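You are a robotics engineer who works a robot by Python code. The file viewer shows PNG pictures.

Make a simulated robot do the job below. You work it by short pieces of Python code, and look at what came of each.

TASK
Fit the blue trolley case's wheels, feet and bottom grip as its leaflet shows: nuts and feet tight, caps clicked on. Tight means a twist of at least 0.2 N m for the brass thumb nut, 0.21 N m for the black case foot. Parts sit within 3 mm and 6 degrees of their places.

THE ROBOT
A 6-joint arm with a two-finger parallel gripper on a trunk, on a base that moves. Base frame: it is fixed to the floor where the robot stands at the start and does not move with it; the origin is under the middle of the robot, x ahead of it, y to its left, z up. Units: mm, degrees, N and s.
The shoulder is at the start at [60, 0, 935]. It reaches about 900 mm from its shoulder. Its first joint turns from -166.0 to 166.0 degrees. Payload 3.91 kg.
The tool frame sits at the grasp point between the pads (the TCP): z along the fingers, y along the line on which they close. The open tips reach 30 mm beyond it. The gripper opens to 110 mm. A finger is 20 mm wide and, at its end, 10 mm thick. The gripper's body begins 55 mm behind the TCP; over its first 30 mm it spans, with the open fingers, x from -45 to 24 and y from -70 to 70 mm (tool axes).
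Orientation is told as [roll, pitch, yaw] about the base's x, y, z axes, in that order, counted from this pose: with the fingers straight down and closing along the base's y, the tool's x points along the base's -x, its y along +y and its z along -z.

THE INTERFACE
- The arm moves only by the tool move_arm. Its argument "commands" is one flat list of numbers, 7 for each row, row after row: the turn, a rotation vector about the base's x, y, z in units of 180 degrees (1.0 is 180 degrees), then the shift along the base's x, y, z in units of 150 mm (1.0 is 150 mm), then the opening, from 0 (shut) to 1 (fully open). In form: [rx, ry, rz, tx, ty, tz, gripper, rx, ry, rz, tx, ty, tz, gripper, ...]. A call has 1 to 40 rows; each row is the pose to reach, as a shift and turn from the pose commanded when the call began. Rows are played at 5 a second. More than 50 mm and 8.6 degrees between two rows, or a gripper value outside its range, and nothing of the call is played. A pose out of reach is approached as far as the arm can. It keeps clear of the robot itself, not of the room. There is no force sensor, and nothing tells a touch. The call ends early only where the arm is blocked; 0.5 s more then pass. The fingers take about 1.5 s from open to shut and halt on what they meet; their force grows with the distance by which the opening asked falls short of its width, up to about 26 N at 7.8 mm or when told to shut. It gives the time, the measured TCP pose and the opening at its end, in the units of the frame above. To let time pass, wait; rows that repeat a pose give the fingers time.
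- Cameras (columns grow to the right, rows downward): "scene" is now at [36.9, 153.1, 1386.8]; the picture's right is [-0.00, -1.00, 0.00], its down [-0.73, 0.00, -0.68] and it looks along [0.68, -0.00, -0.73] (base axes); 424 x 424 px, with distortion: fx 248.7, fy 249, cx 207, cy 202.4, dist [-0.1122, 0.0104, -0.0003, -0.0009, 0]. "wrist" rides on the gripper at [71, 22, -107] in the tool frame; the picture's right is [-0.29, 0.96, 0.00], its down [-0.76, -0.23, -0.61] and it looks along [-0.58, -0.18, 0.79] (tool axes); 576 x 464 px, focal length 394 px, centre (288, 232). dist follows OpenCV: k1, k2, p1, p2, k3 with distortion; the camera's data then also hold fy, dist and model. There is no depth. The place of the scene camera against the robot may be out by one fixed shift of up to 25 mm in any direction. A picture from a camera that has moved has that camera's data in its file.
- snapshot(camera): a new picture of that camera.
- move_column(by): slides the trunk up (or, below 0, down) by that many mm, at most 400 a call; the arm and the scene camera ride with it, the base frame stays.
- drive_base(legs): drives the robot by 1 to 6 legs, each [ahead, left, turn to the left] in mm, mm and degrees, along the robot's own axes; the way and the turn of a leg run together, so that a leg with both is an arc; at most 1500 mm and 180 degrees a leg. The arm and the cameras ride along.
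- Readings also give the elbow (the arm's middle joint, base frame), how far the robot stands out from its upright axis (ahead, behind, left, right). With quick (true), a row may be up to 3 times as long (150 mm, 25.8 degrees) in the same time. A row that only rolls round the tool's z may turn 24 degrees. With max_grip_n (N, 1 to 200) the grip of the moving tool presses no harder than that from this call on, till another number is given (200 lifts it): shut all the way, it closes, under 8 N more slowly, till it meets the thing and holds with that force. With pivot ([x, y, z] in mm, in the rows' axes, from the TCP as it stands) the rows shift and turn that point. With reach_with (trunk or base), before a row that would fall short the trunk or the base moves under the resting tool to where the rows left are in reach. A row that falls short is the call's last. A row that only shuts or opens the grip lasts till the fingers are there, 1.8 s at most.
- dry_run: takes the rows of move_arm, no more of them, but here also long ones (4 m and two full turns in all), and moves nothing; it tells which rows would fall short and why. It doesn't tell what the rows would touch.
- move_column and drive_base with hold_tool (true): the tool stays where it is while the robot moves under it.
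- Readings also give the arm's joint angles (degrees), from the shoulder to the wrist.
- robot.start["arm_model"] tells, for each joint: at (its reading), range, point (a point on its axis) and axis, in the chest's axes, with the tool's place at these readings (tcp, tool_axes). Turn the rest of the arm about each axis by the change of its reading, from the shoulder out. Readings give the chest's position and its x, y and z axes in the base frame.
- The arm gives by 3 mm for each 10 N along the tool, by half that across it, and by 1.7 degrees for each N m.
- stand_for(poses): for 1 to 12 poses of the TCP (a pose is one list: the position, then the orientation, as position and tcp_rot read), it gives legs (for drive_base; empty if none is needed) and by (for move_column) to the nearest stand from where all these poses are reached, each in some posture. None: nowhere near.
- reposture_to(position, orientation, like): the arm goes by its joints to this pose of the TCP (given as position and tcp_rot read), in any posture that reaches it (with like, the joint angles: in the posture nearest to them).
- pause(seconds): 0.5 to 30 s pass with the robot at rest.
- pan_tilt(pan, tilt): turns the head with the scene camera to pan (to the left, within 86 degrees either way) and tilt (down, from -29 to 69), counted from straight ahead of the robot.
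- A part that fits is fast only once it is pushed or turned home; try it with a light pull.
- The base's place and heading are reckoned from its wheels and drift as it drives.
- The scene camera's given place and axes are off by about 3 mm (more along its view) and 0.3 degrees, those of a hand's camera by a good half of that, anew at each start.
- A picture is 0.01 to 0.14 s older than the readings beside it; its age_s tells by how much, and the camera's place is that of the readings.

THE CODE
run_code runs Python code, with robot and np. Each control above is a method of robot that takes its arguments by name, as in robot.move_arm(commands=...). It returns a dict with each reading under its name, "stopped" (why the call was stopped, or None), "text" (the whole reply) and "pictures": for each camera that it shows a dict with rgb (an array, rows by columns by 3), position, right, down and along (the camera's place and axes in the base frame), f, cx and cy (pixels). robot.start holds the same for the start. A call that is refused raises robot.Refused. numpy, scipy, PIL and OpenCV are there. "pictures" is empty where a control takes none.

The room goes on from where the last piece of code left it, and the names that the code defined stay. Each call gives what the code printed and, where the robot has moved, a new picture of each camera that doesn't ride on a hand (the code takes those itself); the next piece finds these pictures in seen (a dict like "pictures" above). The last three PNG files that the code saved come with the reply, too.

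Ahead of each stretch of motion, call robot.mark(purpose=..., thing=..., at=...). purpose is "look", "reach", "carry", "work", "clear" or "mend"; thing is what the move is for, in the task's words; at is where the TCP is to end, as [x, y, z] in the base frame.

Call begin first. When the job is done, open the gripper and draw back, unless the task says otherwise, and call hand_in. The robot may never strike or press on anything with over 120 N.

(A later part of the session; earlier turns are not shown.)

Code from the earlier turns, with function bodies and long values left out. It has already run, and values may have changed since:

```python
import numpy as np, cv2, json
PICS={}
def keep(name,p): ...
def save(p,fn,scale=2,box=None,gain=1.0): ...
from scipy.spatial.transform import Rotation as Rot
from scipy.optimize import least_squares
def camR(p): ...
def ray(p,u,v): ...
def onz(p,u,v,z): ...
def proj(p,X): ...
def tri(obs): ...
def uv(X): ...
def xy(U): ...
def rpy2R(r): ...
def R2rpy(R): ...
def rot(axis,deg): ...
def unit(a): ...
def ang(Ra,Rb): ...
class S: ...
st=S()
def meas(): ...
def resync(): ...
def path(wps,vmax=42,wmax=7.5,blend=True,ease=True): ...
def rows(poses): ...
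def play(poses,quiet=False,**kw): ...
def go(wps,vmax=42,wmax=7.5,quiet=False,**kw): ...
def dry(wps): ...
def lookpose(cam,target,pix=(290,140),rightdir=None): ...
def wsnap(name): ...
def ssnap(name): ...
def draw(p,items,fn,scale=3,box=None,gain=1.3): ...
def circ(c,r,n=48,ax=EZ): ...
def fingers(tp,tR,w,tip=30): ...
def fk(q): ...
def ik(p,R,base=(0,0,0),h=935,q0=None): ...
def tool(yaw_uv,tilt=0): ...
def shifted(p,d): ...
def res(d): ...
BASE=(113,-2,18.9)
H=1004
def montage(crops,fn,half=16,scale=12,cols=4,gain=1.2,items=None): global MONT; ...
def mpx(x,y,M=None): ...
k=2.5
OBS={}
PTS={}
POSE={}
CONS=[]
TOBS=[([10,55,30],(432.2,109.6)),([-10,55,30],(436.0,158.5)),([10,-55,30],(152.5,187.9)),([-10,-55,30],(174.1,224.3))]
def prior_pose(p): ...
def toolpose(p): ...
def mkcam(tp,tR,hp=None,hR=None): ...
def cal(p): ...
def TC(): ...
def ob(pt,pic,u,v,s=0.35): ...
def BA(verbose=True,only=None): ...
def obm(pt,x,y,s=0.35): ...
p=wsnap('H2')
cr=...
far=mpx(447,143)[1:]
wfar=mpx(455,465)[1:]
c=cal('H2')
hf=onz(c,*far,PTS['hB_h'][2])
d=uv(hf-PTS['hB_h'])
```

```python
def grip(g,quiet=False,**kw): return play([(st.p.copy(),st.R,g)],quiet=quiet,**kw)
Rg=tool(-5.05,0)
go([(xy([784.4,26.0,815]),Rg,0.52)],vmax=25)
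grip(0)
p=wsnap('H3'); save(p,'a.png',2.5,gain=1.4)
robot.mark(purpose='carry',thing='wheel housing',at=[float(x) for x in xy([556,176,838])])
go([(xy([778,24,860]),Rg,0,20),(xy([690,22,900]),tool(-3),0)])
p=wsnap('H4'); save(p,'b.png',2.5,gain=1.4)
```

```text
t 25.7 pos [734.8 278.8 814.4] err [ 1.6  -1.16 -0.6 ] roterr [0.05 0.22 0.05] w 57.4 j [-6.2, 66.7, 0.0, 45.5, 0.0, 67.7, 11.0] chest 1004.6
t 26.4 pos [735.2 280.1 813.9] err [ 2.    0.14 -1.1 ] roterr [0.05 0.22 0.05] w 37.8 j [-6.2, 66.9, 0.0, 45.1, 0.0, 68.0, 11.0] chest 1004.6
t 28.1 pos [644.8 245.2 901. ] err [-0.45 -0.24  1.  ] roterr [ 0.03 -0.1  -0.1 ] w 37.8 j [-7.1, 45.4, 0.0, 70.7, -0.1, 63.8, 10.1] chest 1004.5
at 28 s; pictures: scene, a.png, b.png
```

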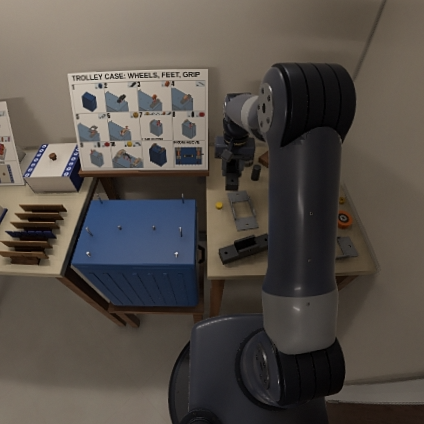

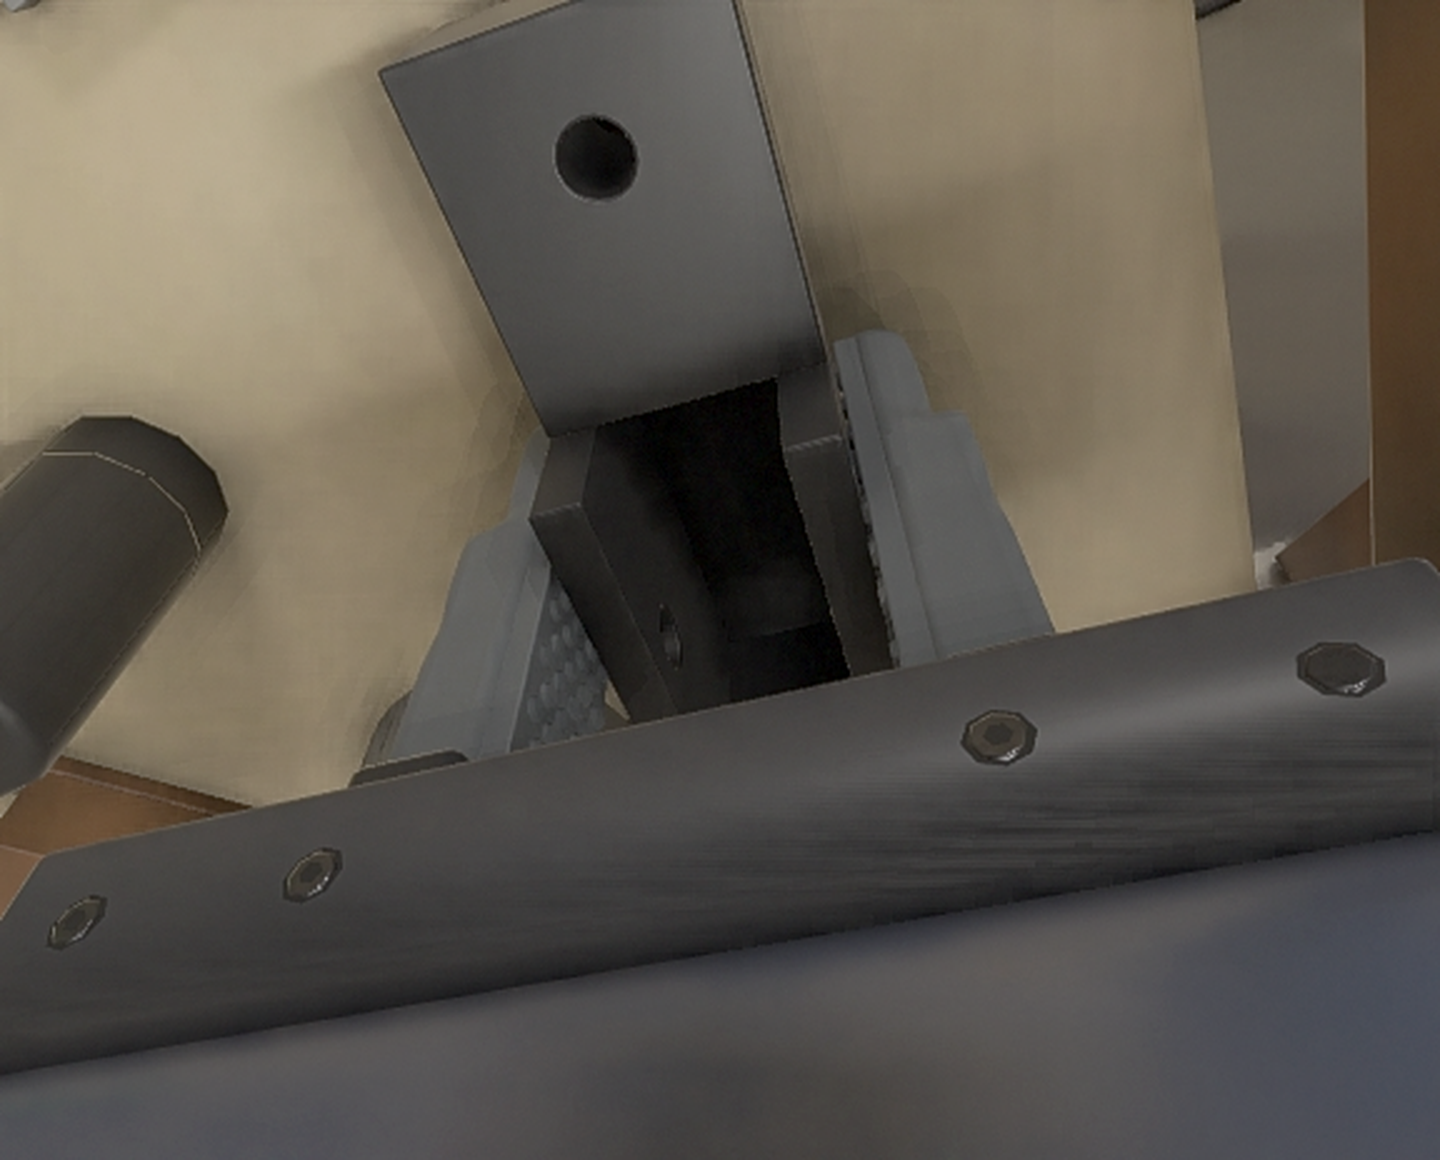

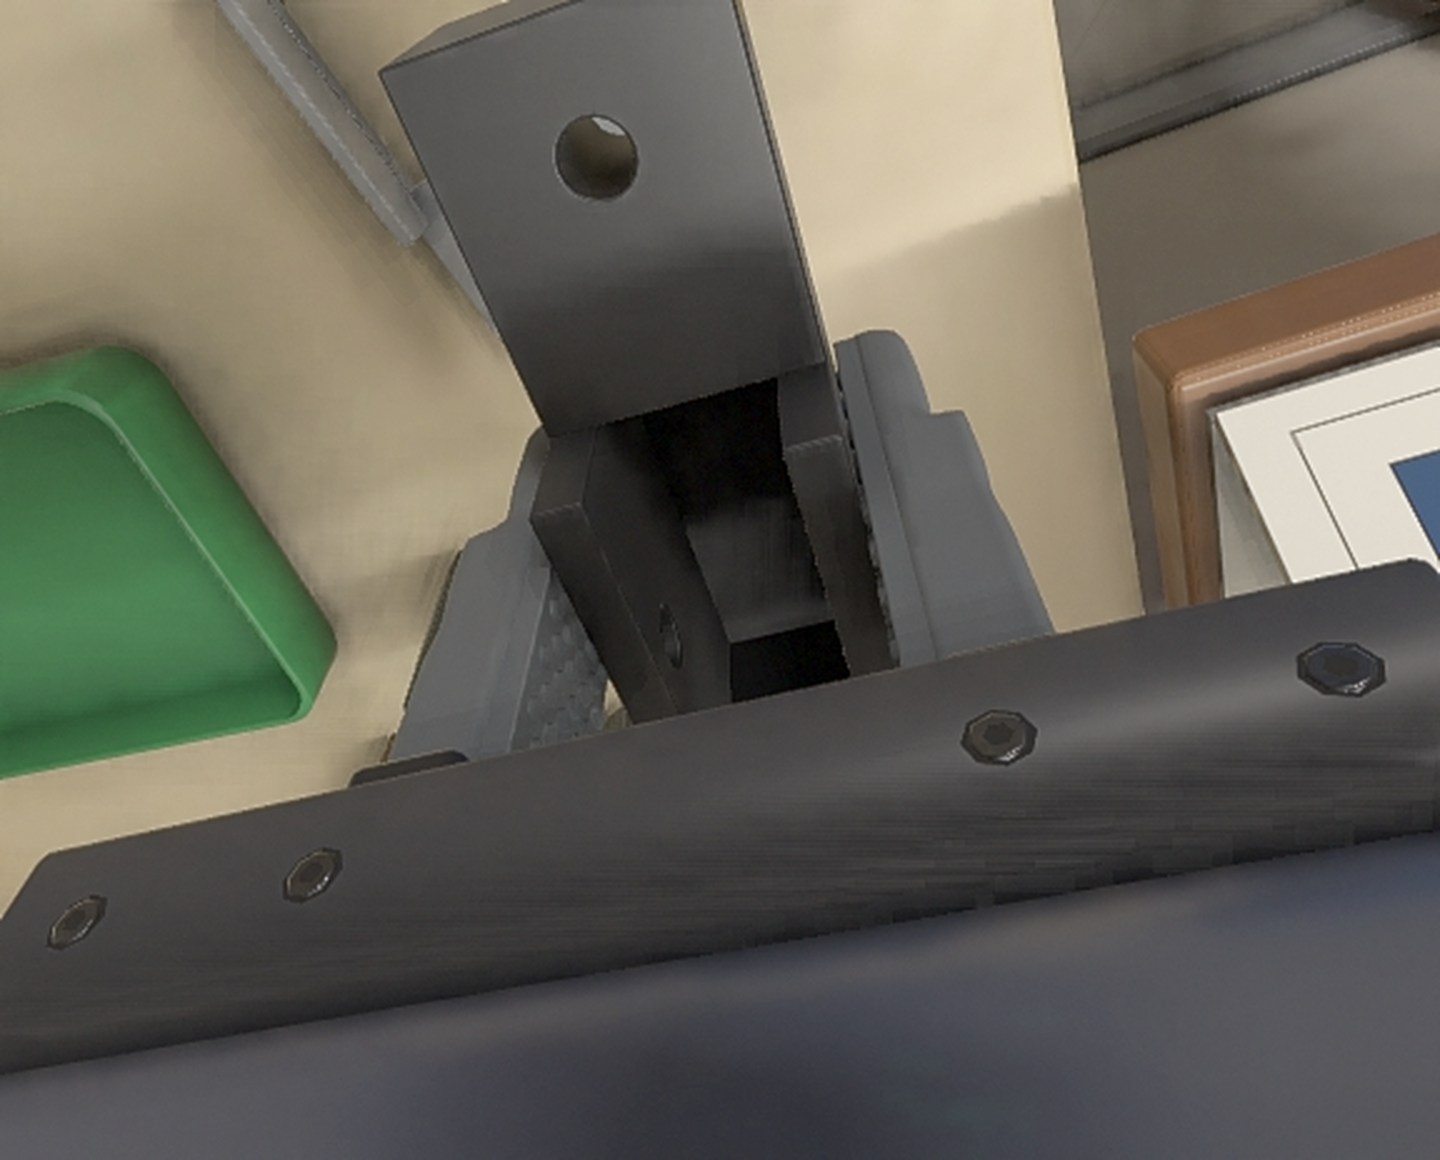

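```python
go([(xy([570,128,890]),tool(0.8),0)])
p=wsnap('H5'); save(p,'b.png',2.5,gain=1.4)
cr=[('H4',596/k,157/k),('H4',379/k,73/k),('H4',550/k,437/k),('H4',826/k,362/k),('H4',530/k,519/k),('H4',843/k,436/k),('H4',670/k,636/k),('H4',835/k,343/k)]
montage(cr,'a.png',half=20,scale=9,cols=4,gain=2.0)
```

```text
t 29.4 pos [496.6 308.2 890.3] err [-0.67  1.6   0.3 ] roterr [-0.09 -0.03  0.  ] w 37.8 j [-22.9, 35.1, 0.0, 91.3, -0.1, 53.5, 21.9] chest 1004.6
at 29 s; pictures: scene, b.png, a.png
```

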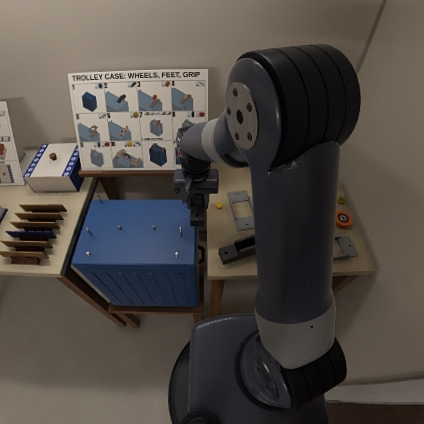

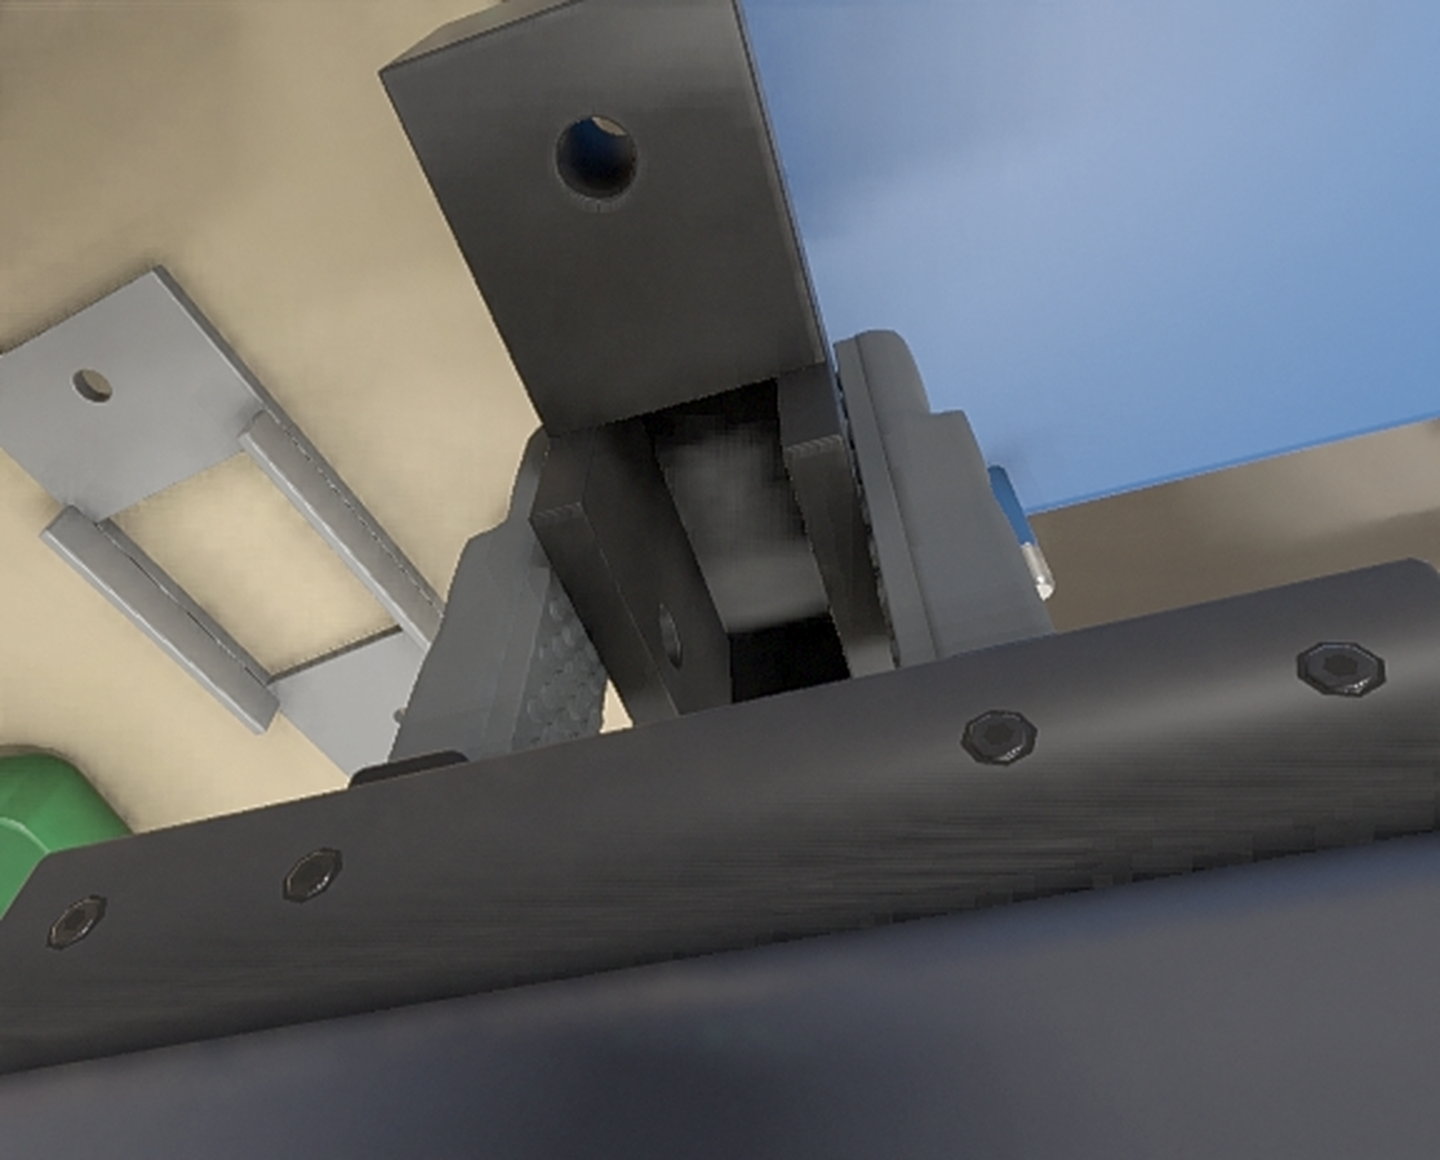

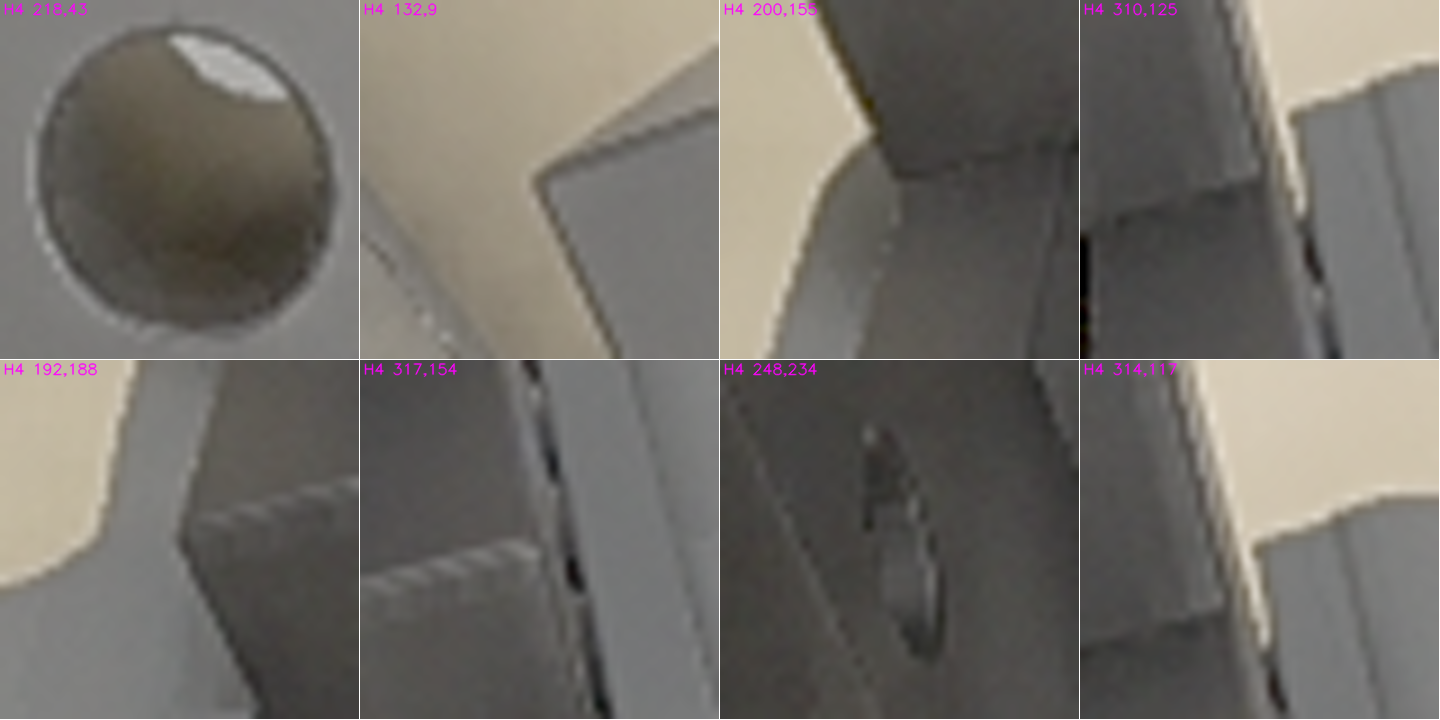

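```python
def fitpose(cam,model,pix,p0,Rinit,sp=(5,5,5),sr=(3,3,3),s=0.5):
    model=np.array(model,float); pix=np.array(pix,float)
    def f(x):
        R=Rot.from_rotvec(np.radians(x[3:])).as_matrix()@Rinit
        return np.r_[((proj(cam,p0+x[:3]+model@R.T)-pix)/s).ravel(),x[:3]/np.array(sp),x[3:]/np.array(sr)]
    o=least_squares(f,np.zeros(6)); x=o.x
    print('fit',p0+x[:3],x[3:],'sd',np.sqrt(np.diag(np.linalg.inv(o.jac.T@o.jac))),'res',(o.fun[:-6]*s).round(1))
    return p0+x[:3],Rot.from_rotvec(np.radians(x[3:])).as_matrix()@Rinit
# part frames in the tool: origin at the part's base, axes = tool axes (z down)
HM=[[62.2,0,-29],[77,-18.8,-29],[31,-18.8,-29],[31,18.8,-29],[31,-18.8,-46.3],[31,18.8,-46.3]]
px=[mpx(*a)[1:] for a in [(185,178),(534,179),(897,180),(1262,180),(178,535),(541,541)]]
hp,hR=fitpose(TC(),HM,px,np.array([-12,0,37.]),np.eye(3),sp=(5,5,1.0),sr=(.4,.4,2))
o,d=ray(TC(),*mpx(903,543)[1:]); 
for yy in(-12.2,): 
    oo=hR.T@(o-hp); dd=hR.T@d; print('axle hole in housing',oo+dd*(yy-oo[1])/dd[1])
fin=mpx(1254,548)[1:]; print('finger',onz(TC(),*fin,30))
montage([('H5',1043/k,588/k),('H5',92/k,385/k),('H5',157/k,265/k),('H5',995/k,472/k)],'a.png',half=14,scale=12,items=[([PTS['sR1t']],(255,0,0))])
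```

```text
fit [-13.13  -0.41  37.25] [0.08 0.76 0.11] sd [0.19 0.29 0.34 0.3  0.3  0.18] res [ 0.2  0.9 -0.7 -0.5  0.   1.2  1.   0.8  0.  -1.6 -0.4 -0.7]
axle hole in housing [ -0.51 -12.2  -35.8 ]
finger [ 9.63 19.39 30.  ]
at 29 s; pictures: a.png
```

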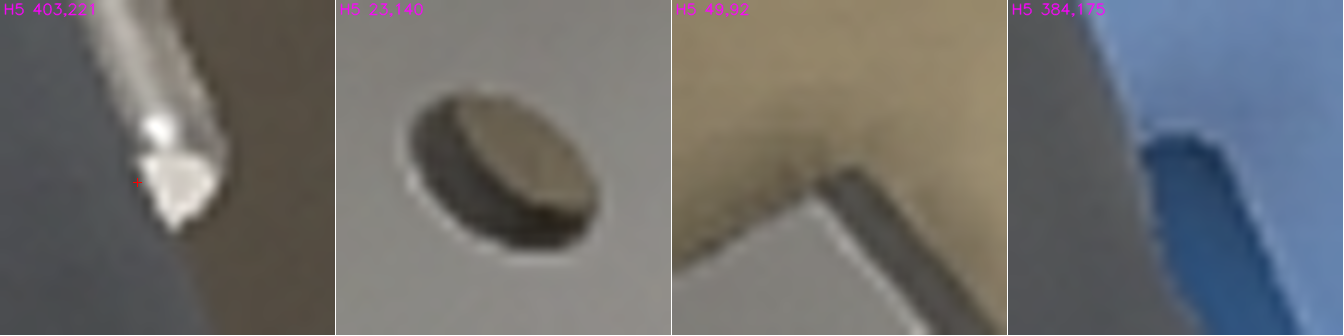

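```python
obm('sR1t',171,187,0.6); obm('plA_h2',504,171); obm('plA_c3',813,192)
CONS.append(lambda D:[(D['plA_h2'][2]-D['plA_h'][2])/0.2,(np.linalg.norm(D['plA_h2']-D['plA_h'])-np.linalg.norm(D['sR1t']-D['sR2t']))/0.2])
PTS['plA_h2']=onz(cal('H5'),*OBS['plA_h2']['H5'][:2],780.6)
for n,pt in zip(['hB_h','hB_tr','hB_s1','hB_s2','hB_w1','hB_w4'],px): pass
BA(only=['s','g','plA'])
for n in POSE: print(n,uv(POSE[n][0]-prior_pose(PICS[n])[0]),uv(POSE[n][0]-PICS[n]['cp']))
hp,hR=fitpose(TC(),HM,px,np.array([-12,0,37.]),np.eye(3),sp=(5,5,1.0),sr=(.4,.4,2))
mid=(PTS['sR1t']+PTS['sR2t'])/2; d=uv(PTS['sR1t']-PTS['sR2t']); yawR=np.degrees(np.arctan2(d[1],d[0])); print(uv(mid),yawR)
Rp=tool(yawR); pp=mid+[0,0,6]-Rp@np.array([hp[0],hp[1]/2,hp[2]])
go([(pp,Rp,0)],vmax=25)
p=wsnap('H6')
draw(cal('H6'),[([PTS[n]],(255,0,0)) for n in('gRt','sR1t','sR2t')],'b.png',2.5)
```

```text
HE [ 1.47 -0.61  0.53  0.11  0.02  0.05] sd [0.4  0.34 0.47 0.11 0.13 0.09] rms px 0.16 tool px 1.48 pose rms [0.28 0.45 0.12 0.01 0.01 0.01]
  sR2t [507.39 175.49 840.37] [0.44 0.42 0.83]
  sR1t [631.62 177.19 840.37] [0.55 0.41 0.81]
  gRt [530.49 258.82 810.62] [0.67 0.56 1.66]
  sR2b [507.08 175.74 796.78] [1.01 0.62 3.08]
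  plA_h [679.7   -4.5  780.79] [0.7  0.57 1.16]
  plA_c [688.8   31.37 780.77] [0.7  0.51 1.17]
  plA_c2 [700.13 -35.2  780.75] [0.81 0.64 1.17]
  plA_h2 [557.19 -25.24 780.79] [0.72 0.9  1.18]
C2 [0.39 0.12 0.04] [-0.1  -0.26 -0.46]
C3 [-0.18  0.1   0.12] [0.77 0.49 1.14]
H1 [-0.5  -0.06  0.1 ] [ 0.43 -1.03 -1.97]
H2 [ 0.39  0.53 -0.03] [ 0.33  0.85 -1.9 ]
H5 [-0.14 -0.71 -0.23] [-0.51  1.19 -0.33]
fit [-13.14  -0.42  37.28] [0.07 0.75 0.13] sd [0.19 0.29 0.34 0.3  0.3  0.18] res [ 0.2  0.9 -0.7 -0.5  0.   1.2  1.   0.8  0.1 -1.5 -0.4 -0.7]
[569.5  176.34 840.37] 0.785472946011749
t 30.7 pos [469.6 349.  884.8] err [0.97 1.1  1.15] roterr [-0.09 -0.03  0.01] w 37.8 j [-29.2, 36.9, 0.0, 89.6, 0.0, 53.6, 28.3] chest 1004.6
at 31 s; pictures: scene, b.png
```

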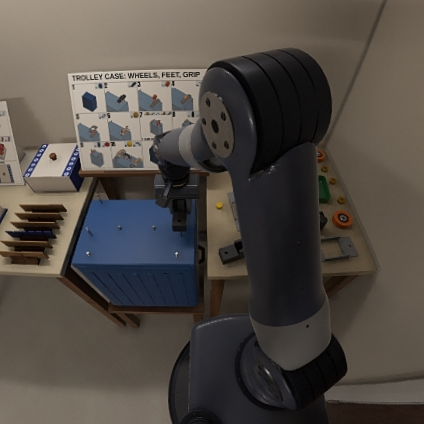

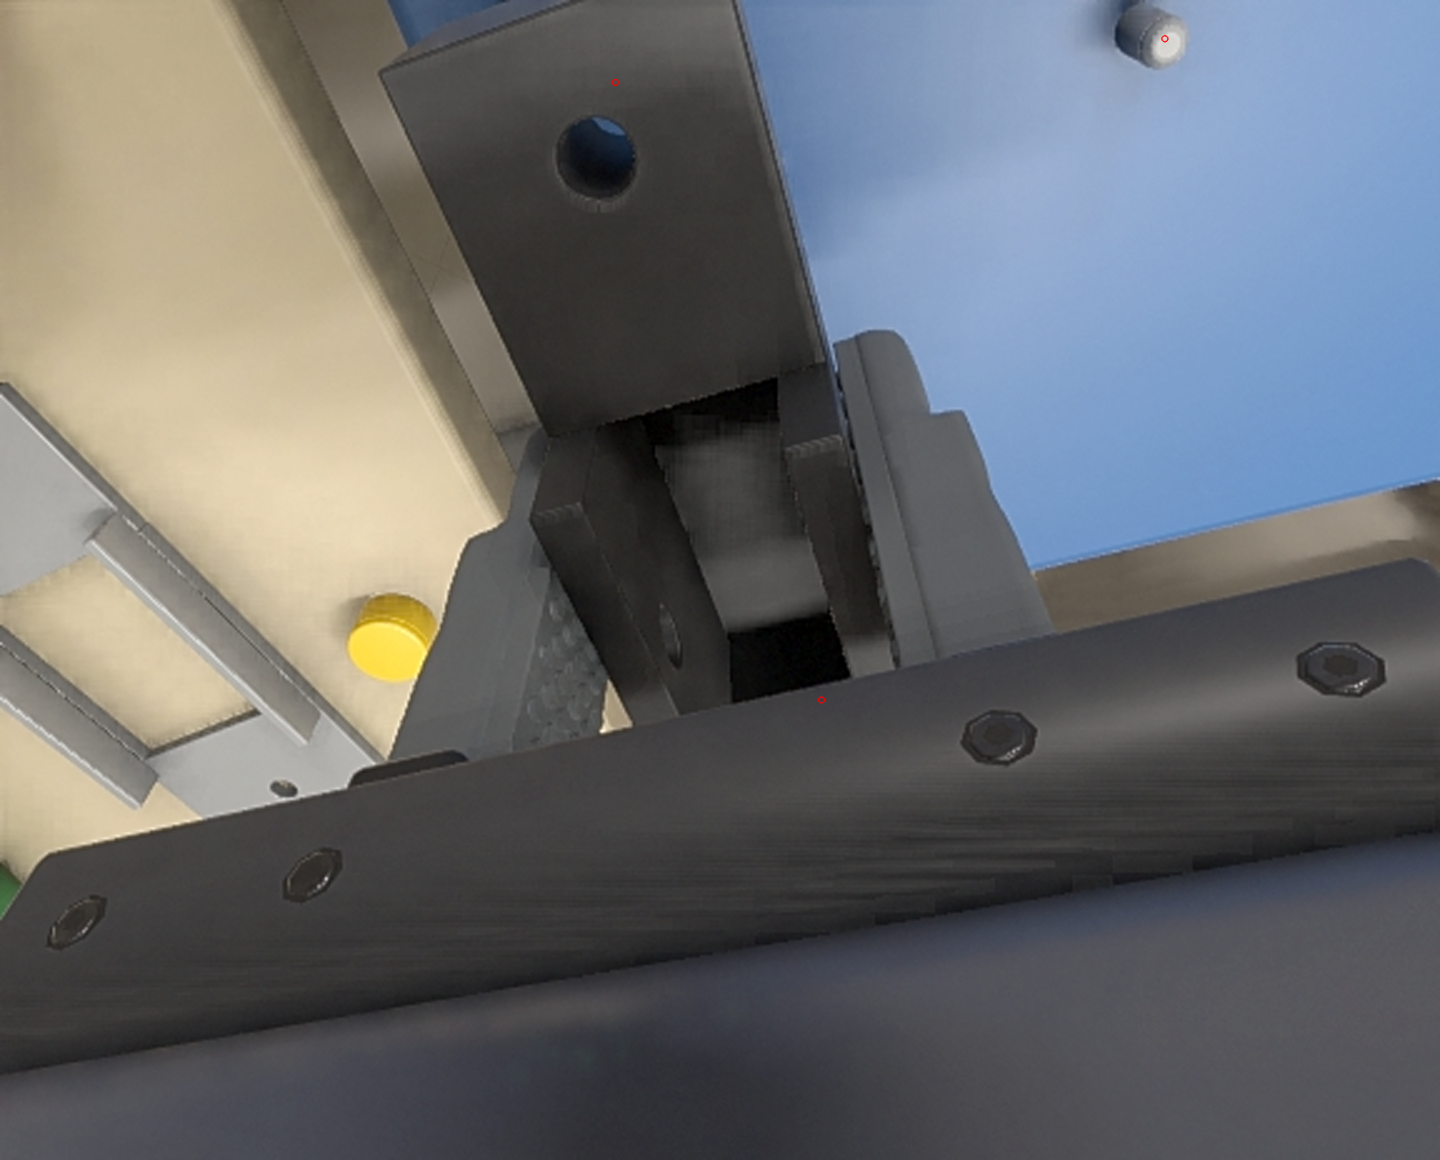

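```python
def pred(pic,names): return [(pic,*proj(cal(pic),PTS[n])[0],[([PTS[n]],(255,0,0))]) for n in names]
montage(pred('H6',['gRt','plA_h','yel1'])+pred('C3',['gRt']),'a.png',half=20,scale=9)
```

```text
Traceback (most recent call last):
  File "code28", line 3, in <module>
    montage(pred('H6',['gRt','plA_h','yel1'])+pred('C3',['gRt']),'a.png',half=20,scale=9)
            ~~~~^^^^^^^^^^^^^^^^^^^^^^^^^^^^^
  File "code28", line 2, in pred
    def pred(pic,names): return [(pic,*proj(cal(pic),PTS[n])[0],[([PTS[n]],(255,0,0))]) for n in names]
                                                     ~~~^^^
KeyError: 'yel1'
at 31 s; pictures: none, as the robot has not moved
```

```python
OBS.pop('yel1'); ob('yel1','C2',39+(1153-1008)/12,185+(1195-1008)/12); ob('yel1','H1',575.5/k,75/k,0.8)
BA(only=['yel'])
montage(pred('H6',['gRt','plA_h','yel1'])+pred('H1',['yel1']),'a.png',half=24,scale=8)
```

```text
HE [ 1.47 -0.61  0.53  0.11  0.02  0.05] sd [0.4  0.34 0.47 0.11 0.13 0.09] rms px 0.16 tool px 1.48 pose rms [0.28 0.45 0.12 0.01 0.01 0.01]
  yel1 [629.81  60.77 789.78] [0.75 0.56 1.25]
at 31 s; pictures: a.png
```

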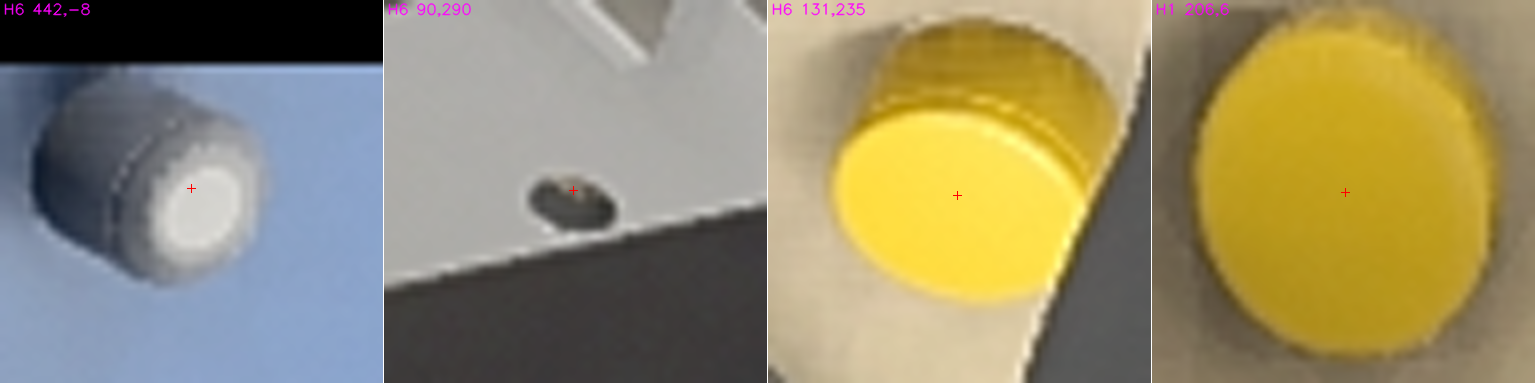

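```python
obm('gRt',197,208); obm('plA_h',573,203); obm('yel1',962,206,0.6); obm('yel1',1342,194,0.5)
BA(only=['s','g'])
tp,tR=POSE['H6']; print('pose-cmd',uv(tp-st.p),np.degrees(Rot.from_matrix(tR@st.R.T).as_rotvec()))
hp,hR=fitpose(TC(),HM,px,np.array([-12,0,37.]),np.eye(3),sp=(5,5,1.0),sr=(.4,.4,2))
for n,x in(('sR2t',62.2),('sR1t',-62.2)): print(n,uv(tp+tR@(hp+hR@[x,0,0])-PTS[n]))
```

```text
HE [ 1.51 -0.57  0.56  0.13  0.    0.05] sd [0.39 0.34 0.47 0.11 0.12 0.09] rms px 0.16 tool px 1.46 pose rms [0.33 0.42 0.22 0.01 0.02 0.02]
  sR2t [507.58 175.47 840.59] [0.42 0.38 0.81]
  sR1t [631.76 177.15 840.6 ] [0.53 0.38 0.79]
  gRt [530.74 258.77 810.83] [0.55 0.52 1.4 ]
  sR2b [507.31 175.69 796.96] [0.98 0.58 3.04]
pose-cmd [0.19 0.95 0.52] [-0.1   0.01  0.02]
fit [-13.14  -0.43  37.28] [0.08 0.74 0.13] sd [0.19 0.29 0.34 0.3  0.3  0.18] res [ 0.2  0.9 -0.7 -0.5  0.   1.2  1.   0.8  0.1 -1.5 -0.4 -0.6]
sR2t [-0.1   0.83  7.14]
sR1t [0.1  0.6  5.43]
at 31 s; pictures: none, as the robot has not moved
```

```python
q0=st.p+xy([0,-0.7,0])
go([(q0-[0,0,4],st.R,0,8),(q0-[0,0,16],st.R,0,8)])
p=wsnap('H7'); save(p,'a.png',2,gain=1.4)
def dif(a,b,box):
    x0,y0,x1,y1=box
    A=cv2.cvtColor(PICS[a]['rgb'],cv2.COLOR_RGB2GRAY).astype(np.float32)[y0:y1,x0:x1]; B=cv2.cvtColor(PICS[b]['rgb'],cv2.COLOR_RGB2GRAY).astype(np.float32)[y0:y1,x0:x1]
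    M=np.eye(2,3,dtype=np.float32)
    try: cc,M=cv2.findTransformECC(A,B,M,cv2.MOTION_TRANSLATION,(3,100,1e-5),None,3); return M[:,2],round(cc,3)
    except Exception as e: return None
print(dif('H6','H7',(215,40,265,90)))
```

```text
t 31.7 pos [470.4 347.6 869.2] err [1.54 0.37 1.55] roterr [-0.13  0.06  0.01] w 37.8 j [-29.0, 38.6, 0.0, 90.2, 0.0, 51.2, 28.0] chest 1004.6
(array([-0.31,  0.03], dtype=float32), 0.915)
at 32 s; pictures: scene, a.png
```

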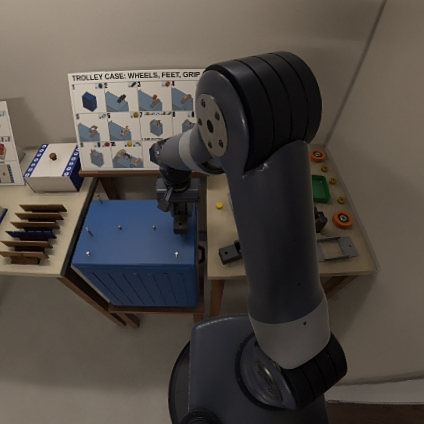

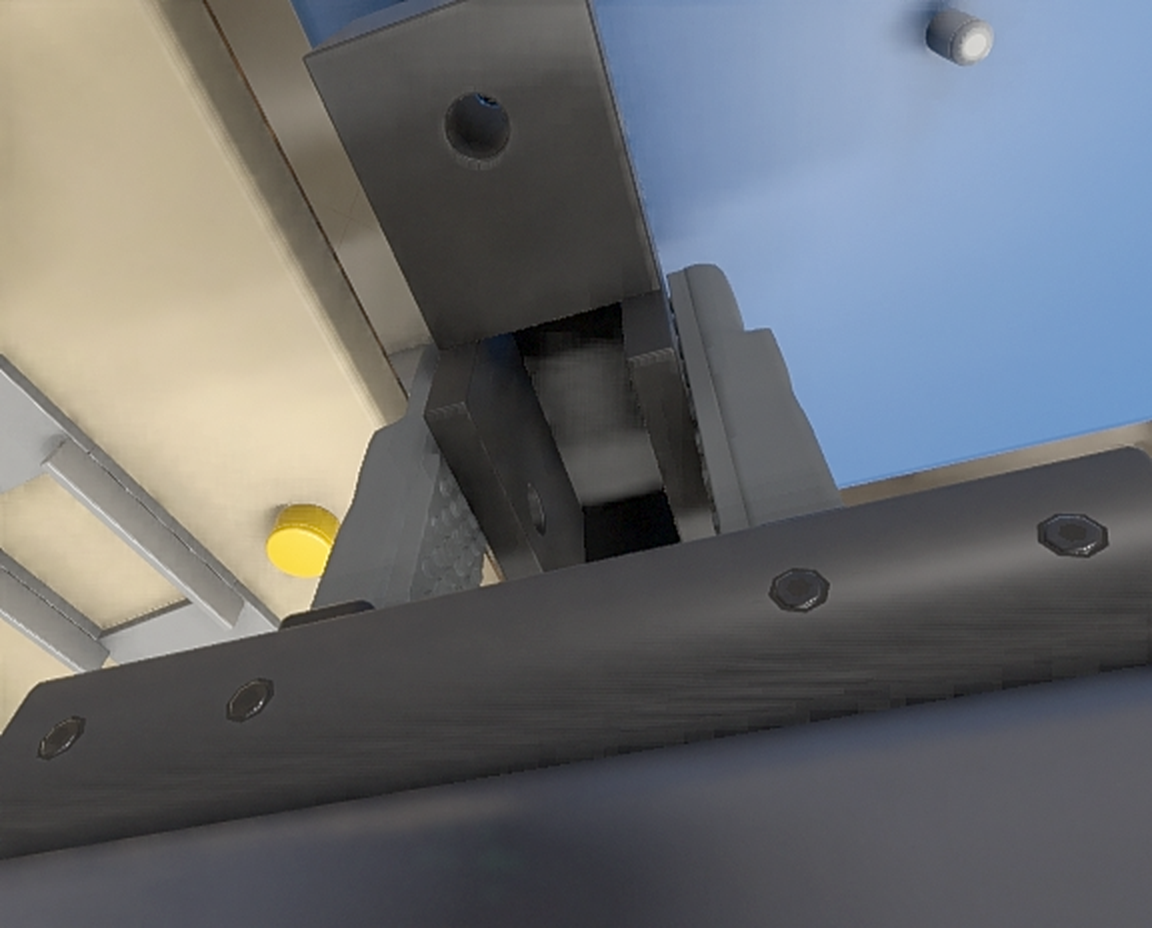

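```python
q=st.p.copy(); q[2]=838.5
go([(q,st.R,0,14)])
p=wsnap('H8'); save(p,'a.png',2.5,gain=1.4)
print(dif('H6','H8',(140,20,170,50)),prior_pose(p)[0]-st.p)
```

```text
t 32.8 pos [468.8 347.9 838.7] err [-0.06  0.67  0.2 ] roterr [-0.13  0.06  0.01] w 37.8 j [-29.1, 41.9, 0.0, 91.0, 0.0, 47.1, 28.1] chest 1004.6
None [-0.28  0.86 -0.04]
at 33 s; pictures: scene, a.png
```

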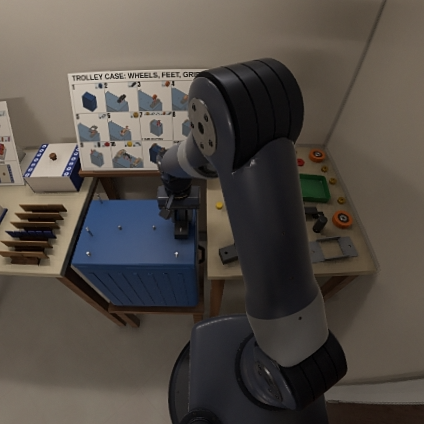

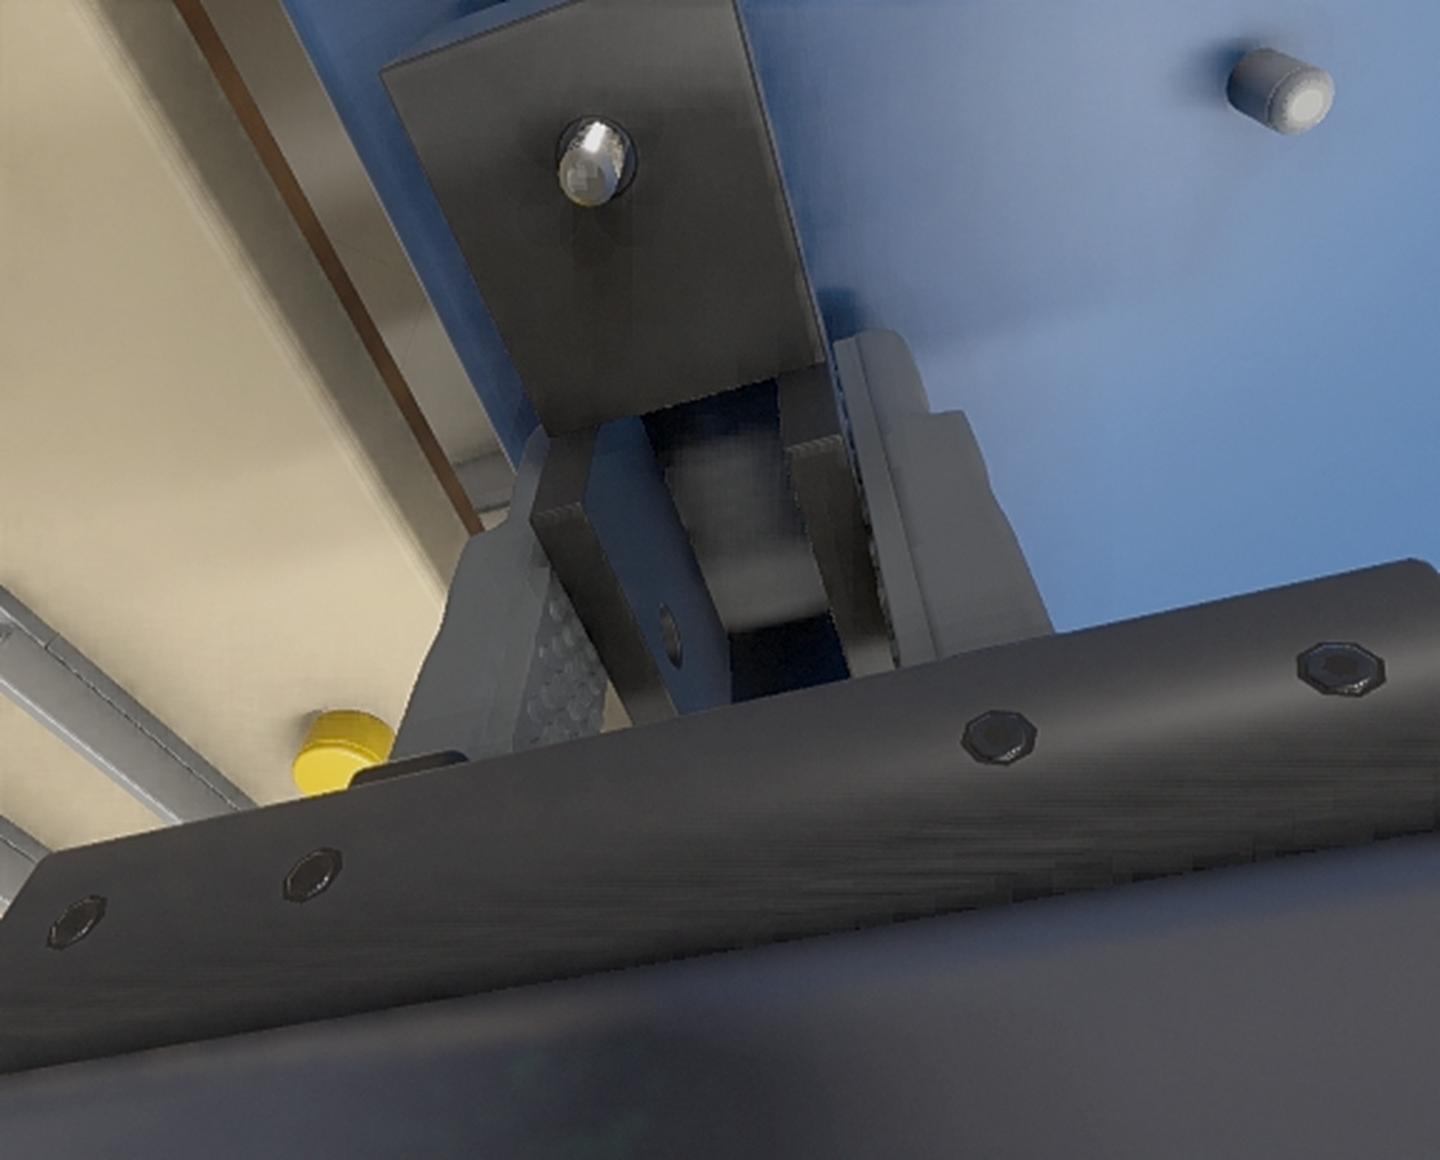

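```python
montage([('H8',1281/k,92/k),('H8',594/k,165/k),('H7',958/2,38/2)],'a.png',half=28,scale=8,cols=3)
```

```text
at 33 s; pictures: a.png
```

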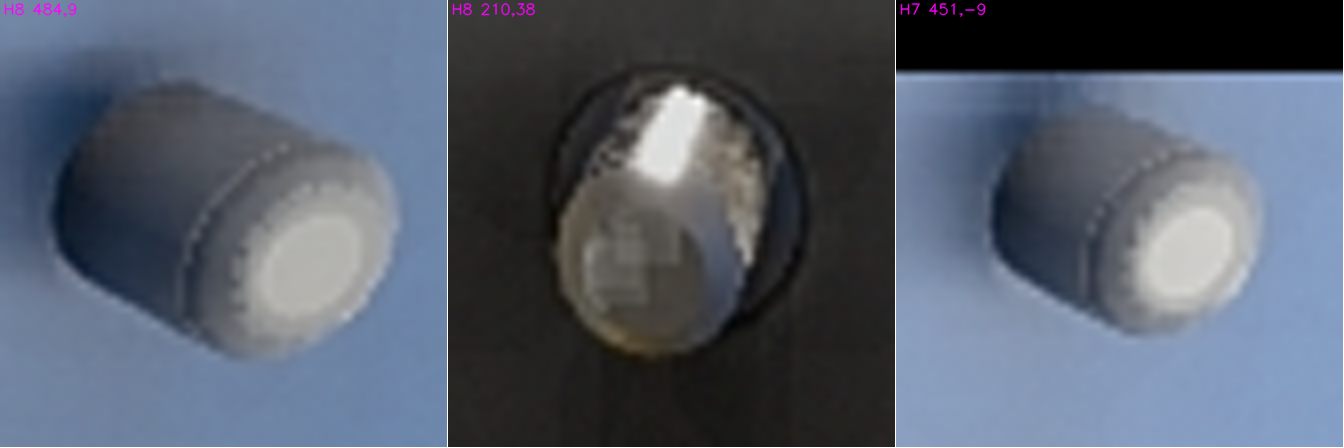

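```python
obm('gRt',311,263); obm('gRt',1195,252); obm('sR2t',643,272,0.6)
BA(only=['s','g'])
g=PTS['gRt']
it=[(circ([g[0],g[1],z],4.0),c) for z,c in((795,(255,0,0)),(798,(0,255,0)),(801,(255,255,0)))]+[(circ(g-[0,0,2],4.0),(255,0,255))]
montage([('H8',1281/k,92/k,it),('C3',957/k,187/k,it)],'a.png',half=28,scale=12,cols=2)
print(POSE['H8'][0]-st.p)
```

```text
HE [ 1.55 -0.6   0.58  0.11 -0.01  0.06] sd [0.38 0.33 0.47 0.11 0.12 0.09] rms px 0.16 tool px 1.49 pose rms [0.41 0.39 0.2  0.01 0.01 0.01]
  sR2t [507.64 175.55 840.67] [0.39 0.33 0.8 ]
  sR1t [631.83 177.22 840.67] [0.51 0.36 0.78]
  gRt [530.6  258.81 811.62] [0.44 0.46 1.05]
  sR2b [507.31 175.87 797.35] [0.96 0.54 3.01]
[ 0.18  0.83 -0.07]
at 33 s; pictures: a.png
```

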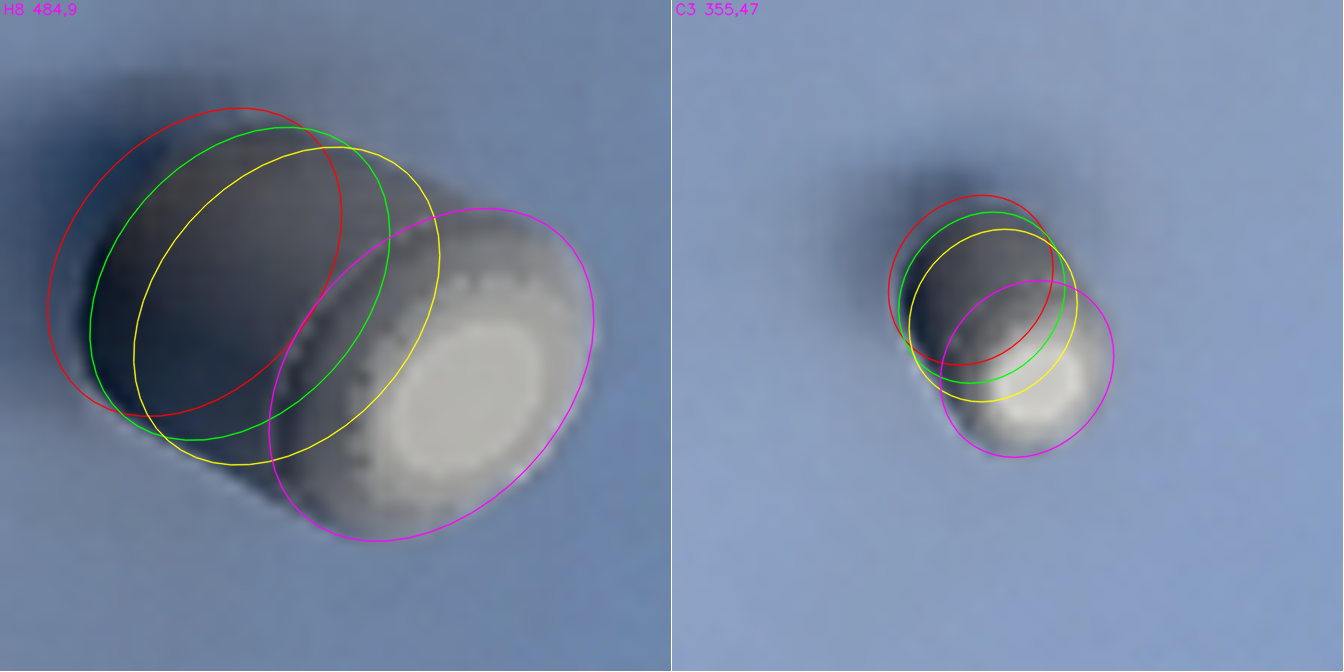

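```python
ZC=797.3; ZT=777.3
q=st.p.copy(); q[2]=833.8
go([(q,st.R,0,6)])
wsnap('H9')
robot.mark(purpose='clear',thing='wheel housing',at=[float(x) for x in q+[0,0,80]])
grip(0.55)
go([(q+[0,0,50],st.R,0.6),(xy([548,165,915]),tool(-4),0.8)])
p=wsnap('H10'); save(p,'a.png',2.5,gain=1.4)
print(PICS['H9']['tp'],prior_pose(PICS['H9'])[0])
def qik(p,R,q0=None):
    q,e,d=ik(p,R,BASE,H,q0); return q.round(0),round(e,1),round(d)
print(qik(xy([572,-335,810]),tool(-90,30)), qik(xy([570,155,862]),tool(-90,-60)), qik(xy([570,130,845]),tool(-90,-60)),qik(xy([570,395,845]),tool(-90,-60)))
```

```text
t 33.5 pos [469.9 347.8 835.6] err [1.04 0.57 1.8 ] roterr [-0.03  0.09  0.01] w 37.8 j [-29.0, 42.5, 0.0, 90.9, 0.1, 46.6, 28.0] chest 1004.6
t 34.2 pos [470.2 347.  833.8] err [ 1.34 -0.23  0.  ] roterr [-0.13  0.06  0.01] w 60.5 j [-29.0, 42.6, 0.0, 90.9, 0.0, 46.6, 28.0] chest 1004.6
t 35.4 pos [466.6 332.2 915.6] err [ 2.17 -2.22  0.6 ] roterr [-0.1  -0.03  0.1 ] w 88.0 j [-28.2, 32.0, 0.0, 91.0, -0.1, 56.9, 31.9] chest 1004.6
[469.9 347.8 835.6] [469.51 348.26 834.45]
(array([ 25.,  49.,  91., -49.,  37., 104.]), np.float64(0.0), 450) (array([  -2.,   49.,  100., -105.,  -64., -144.]), np.float64(0.0), 406) (array([   1.,   51.,   99., -107.,  -65., -147.]), np.float64(0.0), 408) (array([ -32.,   57.,   84.,  -87.,  -47., -133.]), np.float64(0.0), 482)
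at 35 s; pictures: scene, a.png
```

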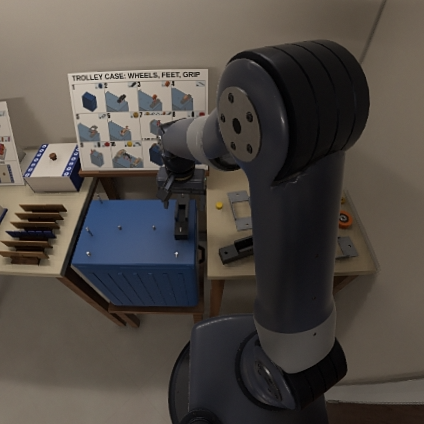

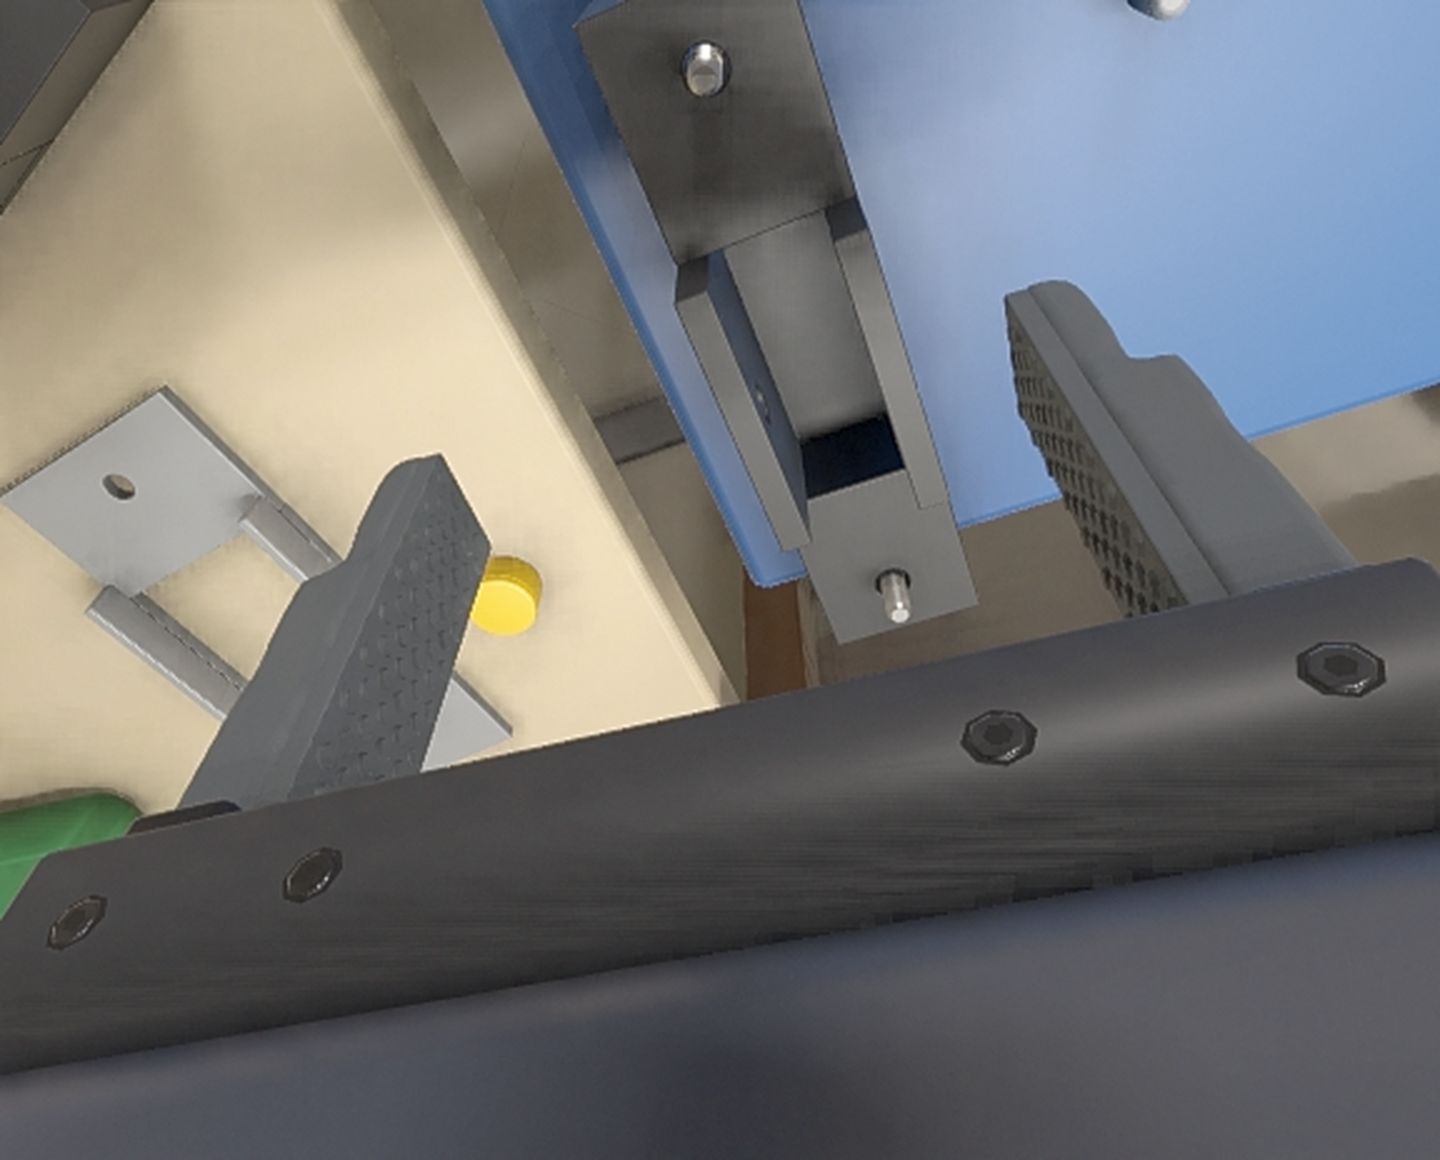

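```python
robot.mark(purpose='reach',thing='orange wheel',at=[float(x) for x in xy([572,-332,811])])
go([(xy([590,-215,950]),tool(-78,6),0.8)])
p=wsnap('W1'); save(p,'b.png',2.5,gain=1.3)
cr=[('H10',705/k,74/k),('H10',897/k,608/k),('H10',675/k,304/k),('H10',708/k,291/k),('H10',835/k,241/k),('H10',868/k,228/k),('H10',783/k,550/k),('H10',947/k,503/k),('H10',576/k,26/k),('H10',838/k,643/k),('H10',977/k,603/k),('H10',119/k,487/k),('H10',512/k,733/k),('H10',804/k,442/k),('H10',887/k,415/k)]
montage(cr,'a.png',half=15,scale=10,cols=5,gain=1.5)
```

```text
t 38.2 pos [629.  -11.3 950.3] err [ 1.15 -0.1   0.3 ] roterr [-0.03 -0.14  0.31] w 88.0 j [20.0, 30.8, 0.0, 85.9, -5.7, 60.1, 60.2] chest 1004.3
at 38 s; pictures: scene, b.png, a.png
```

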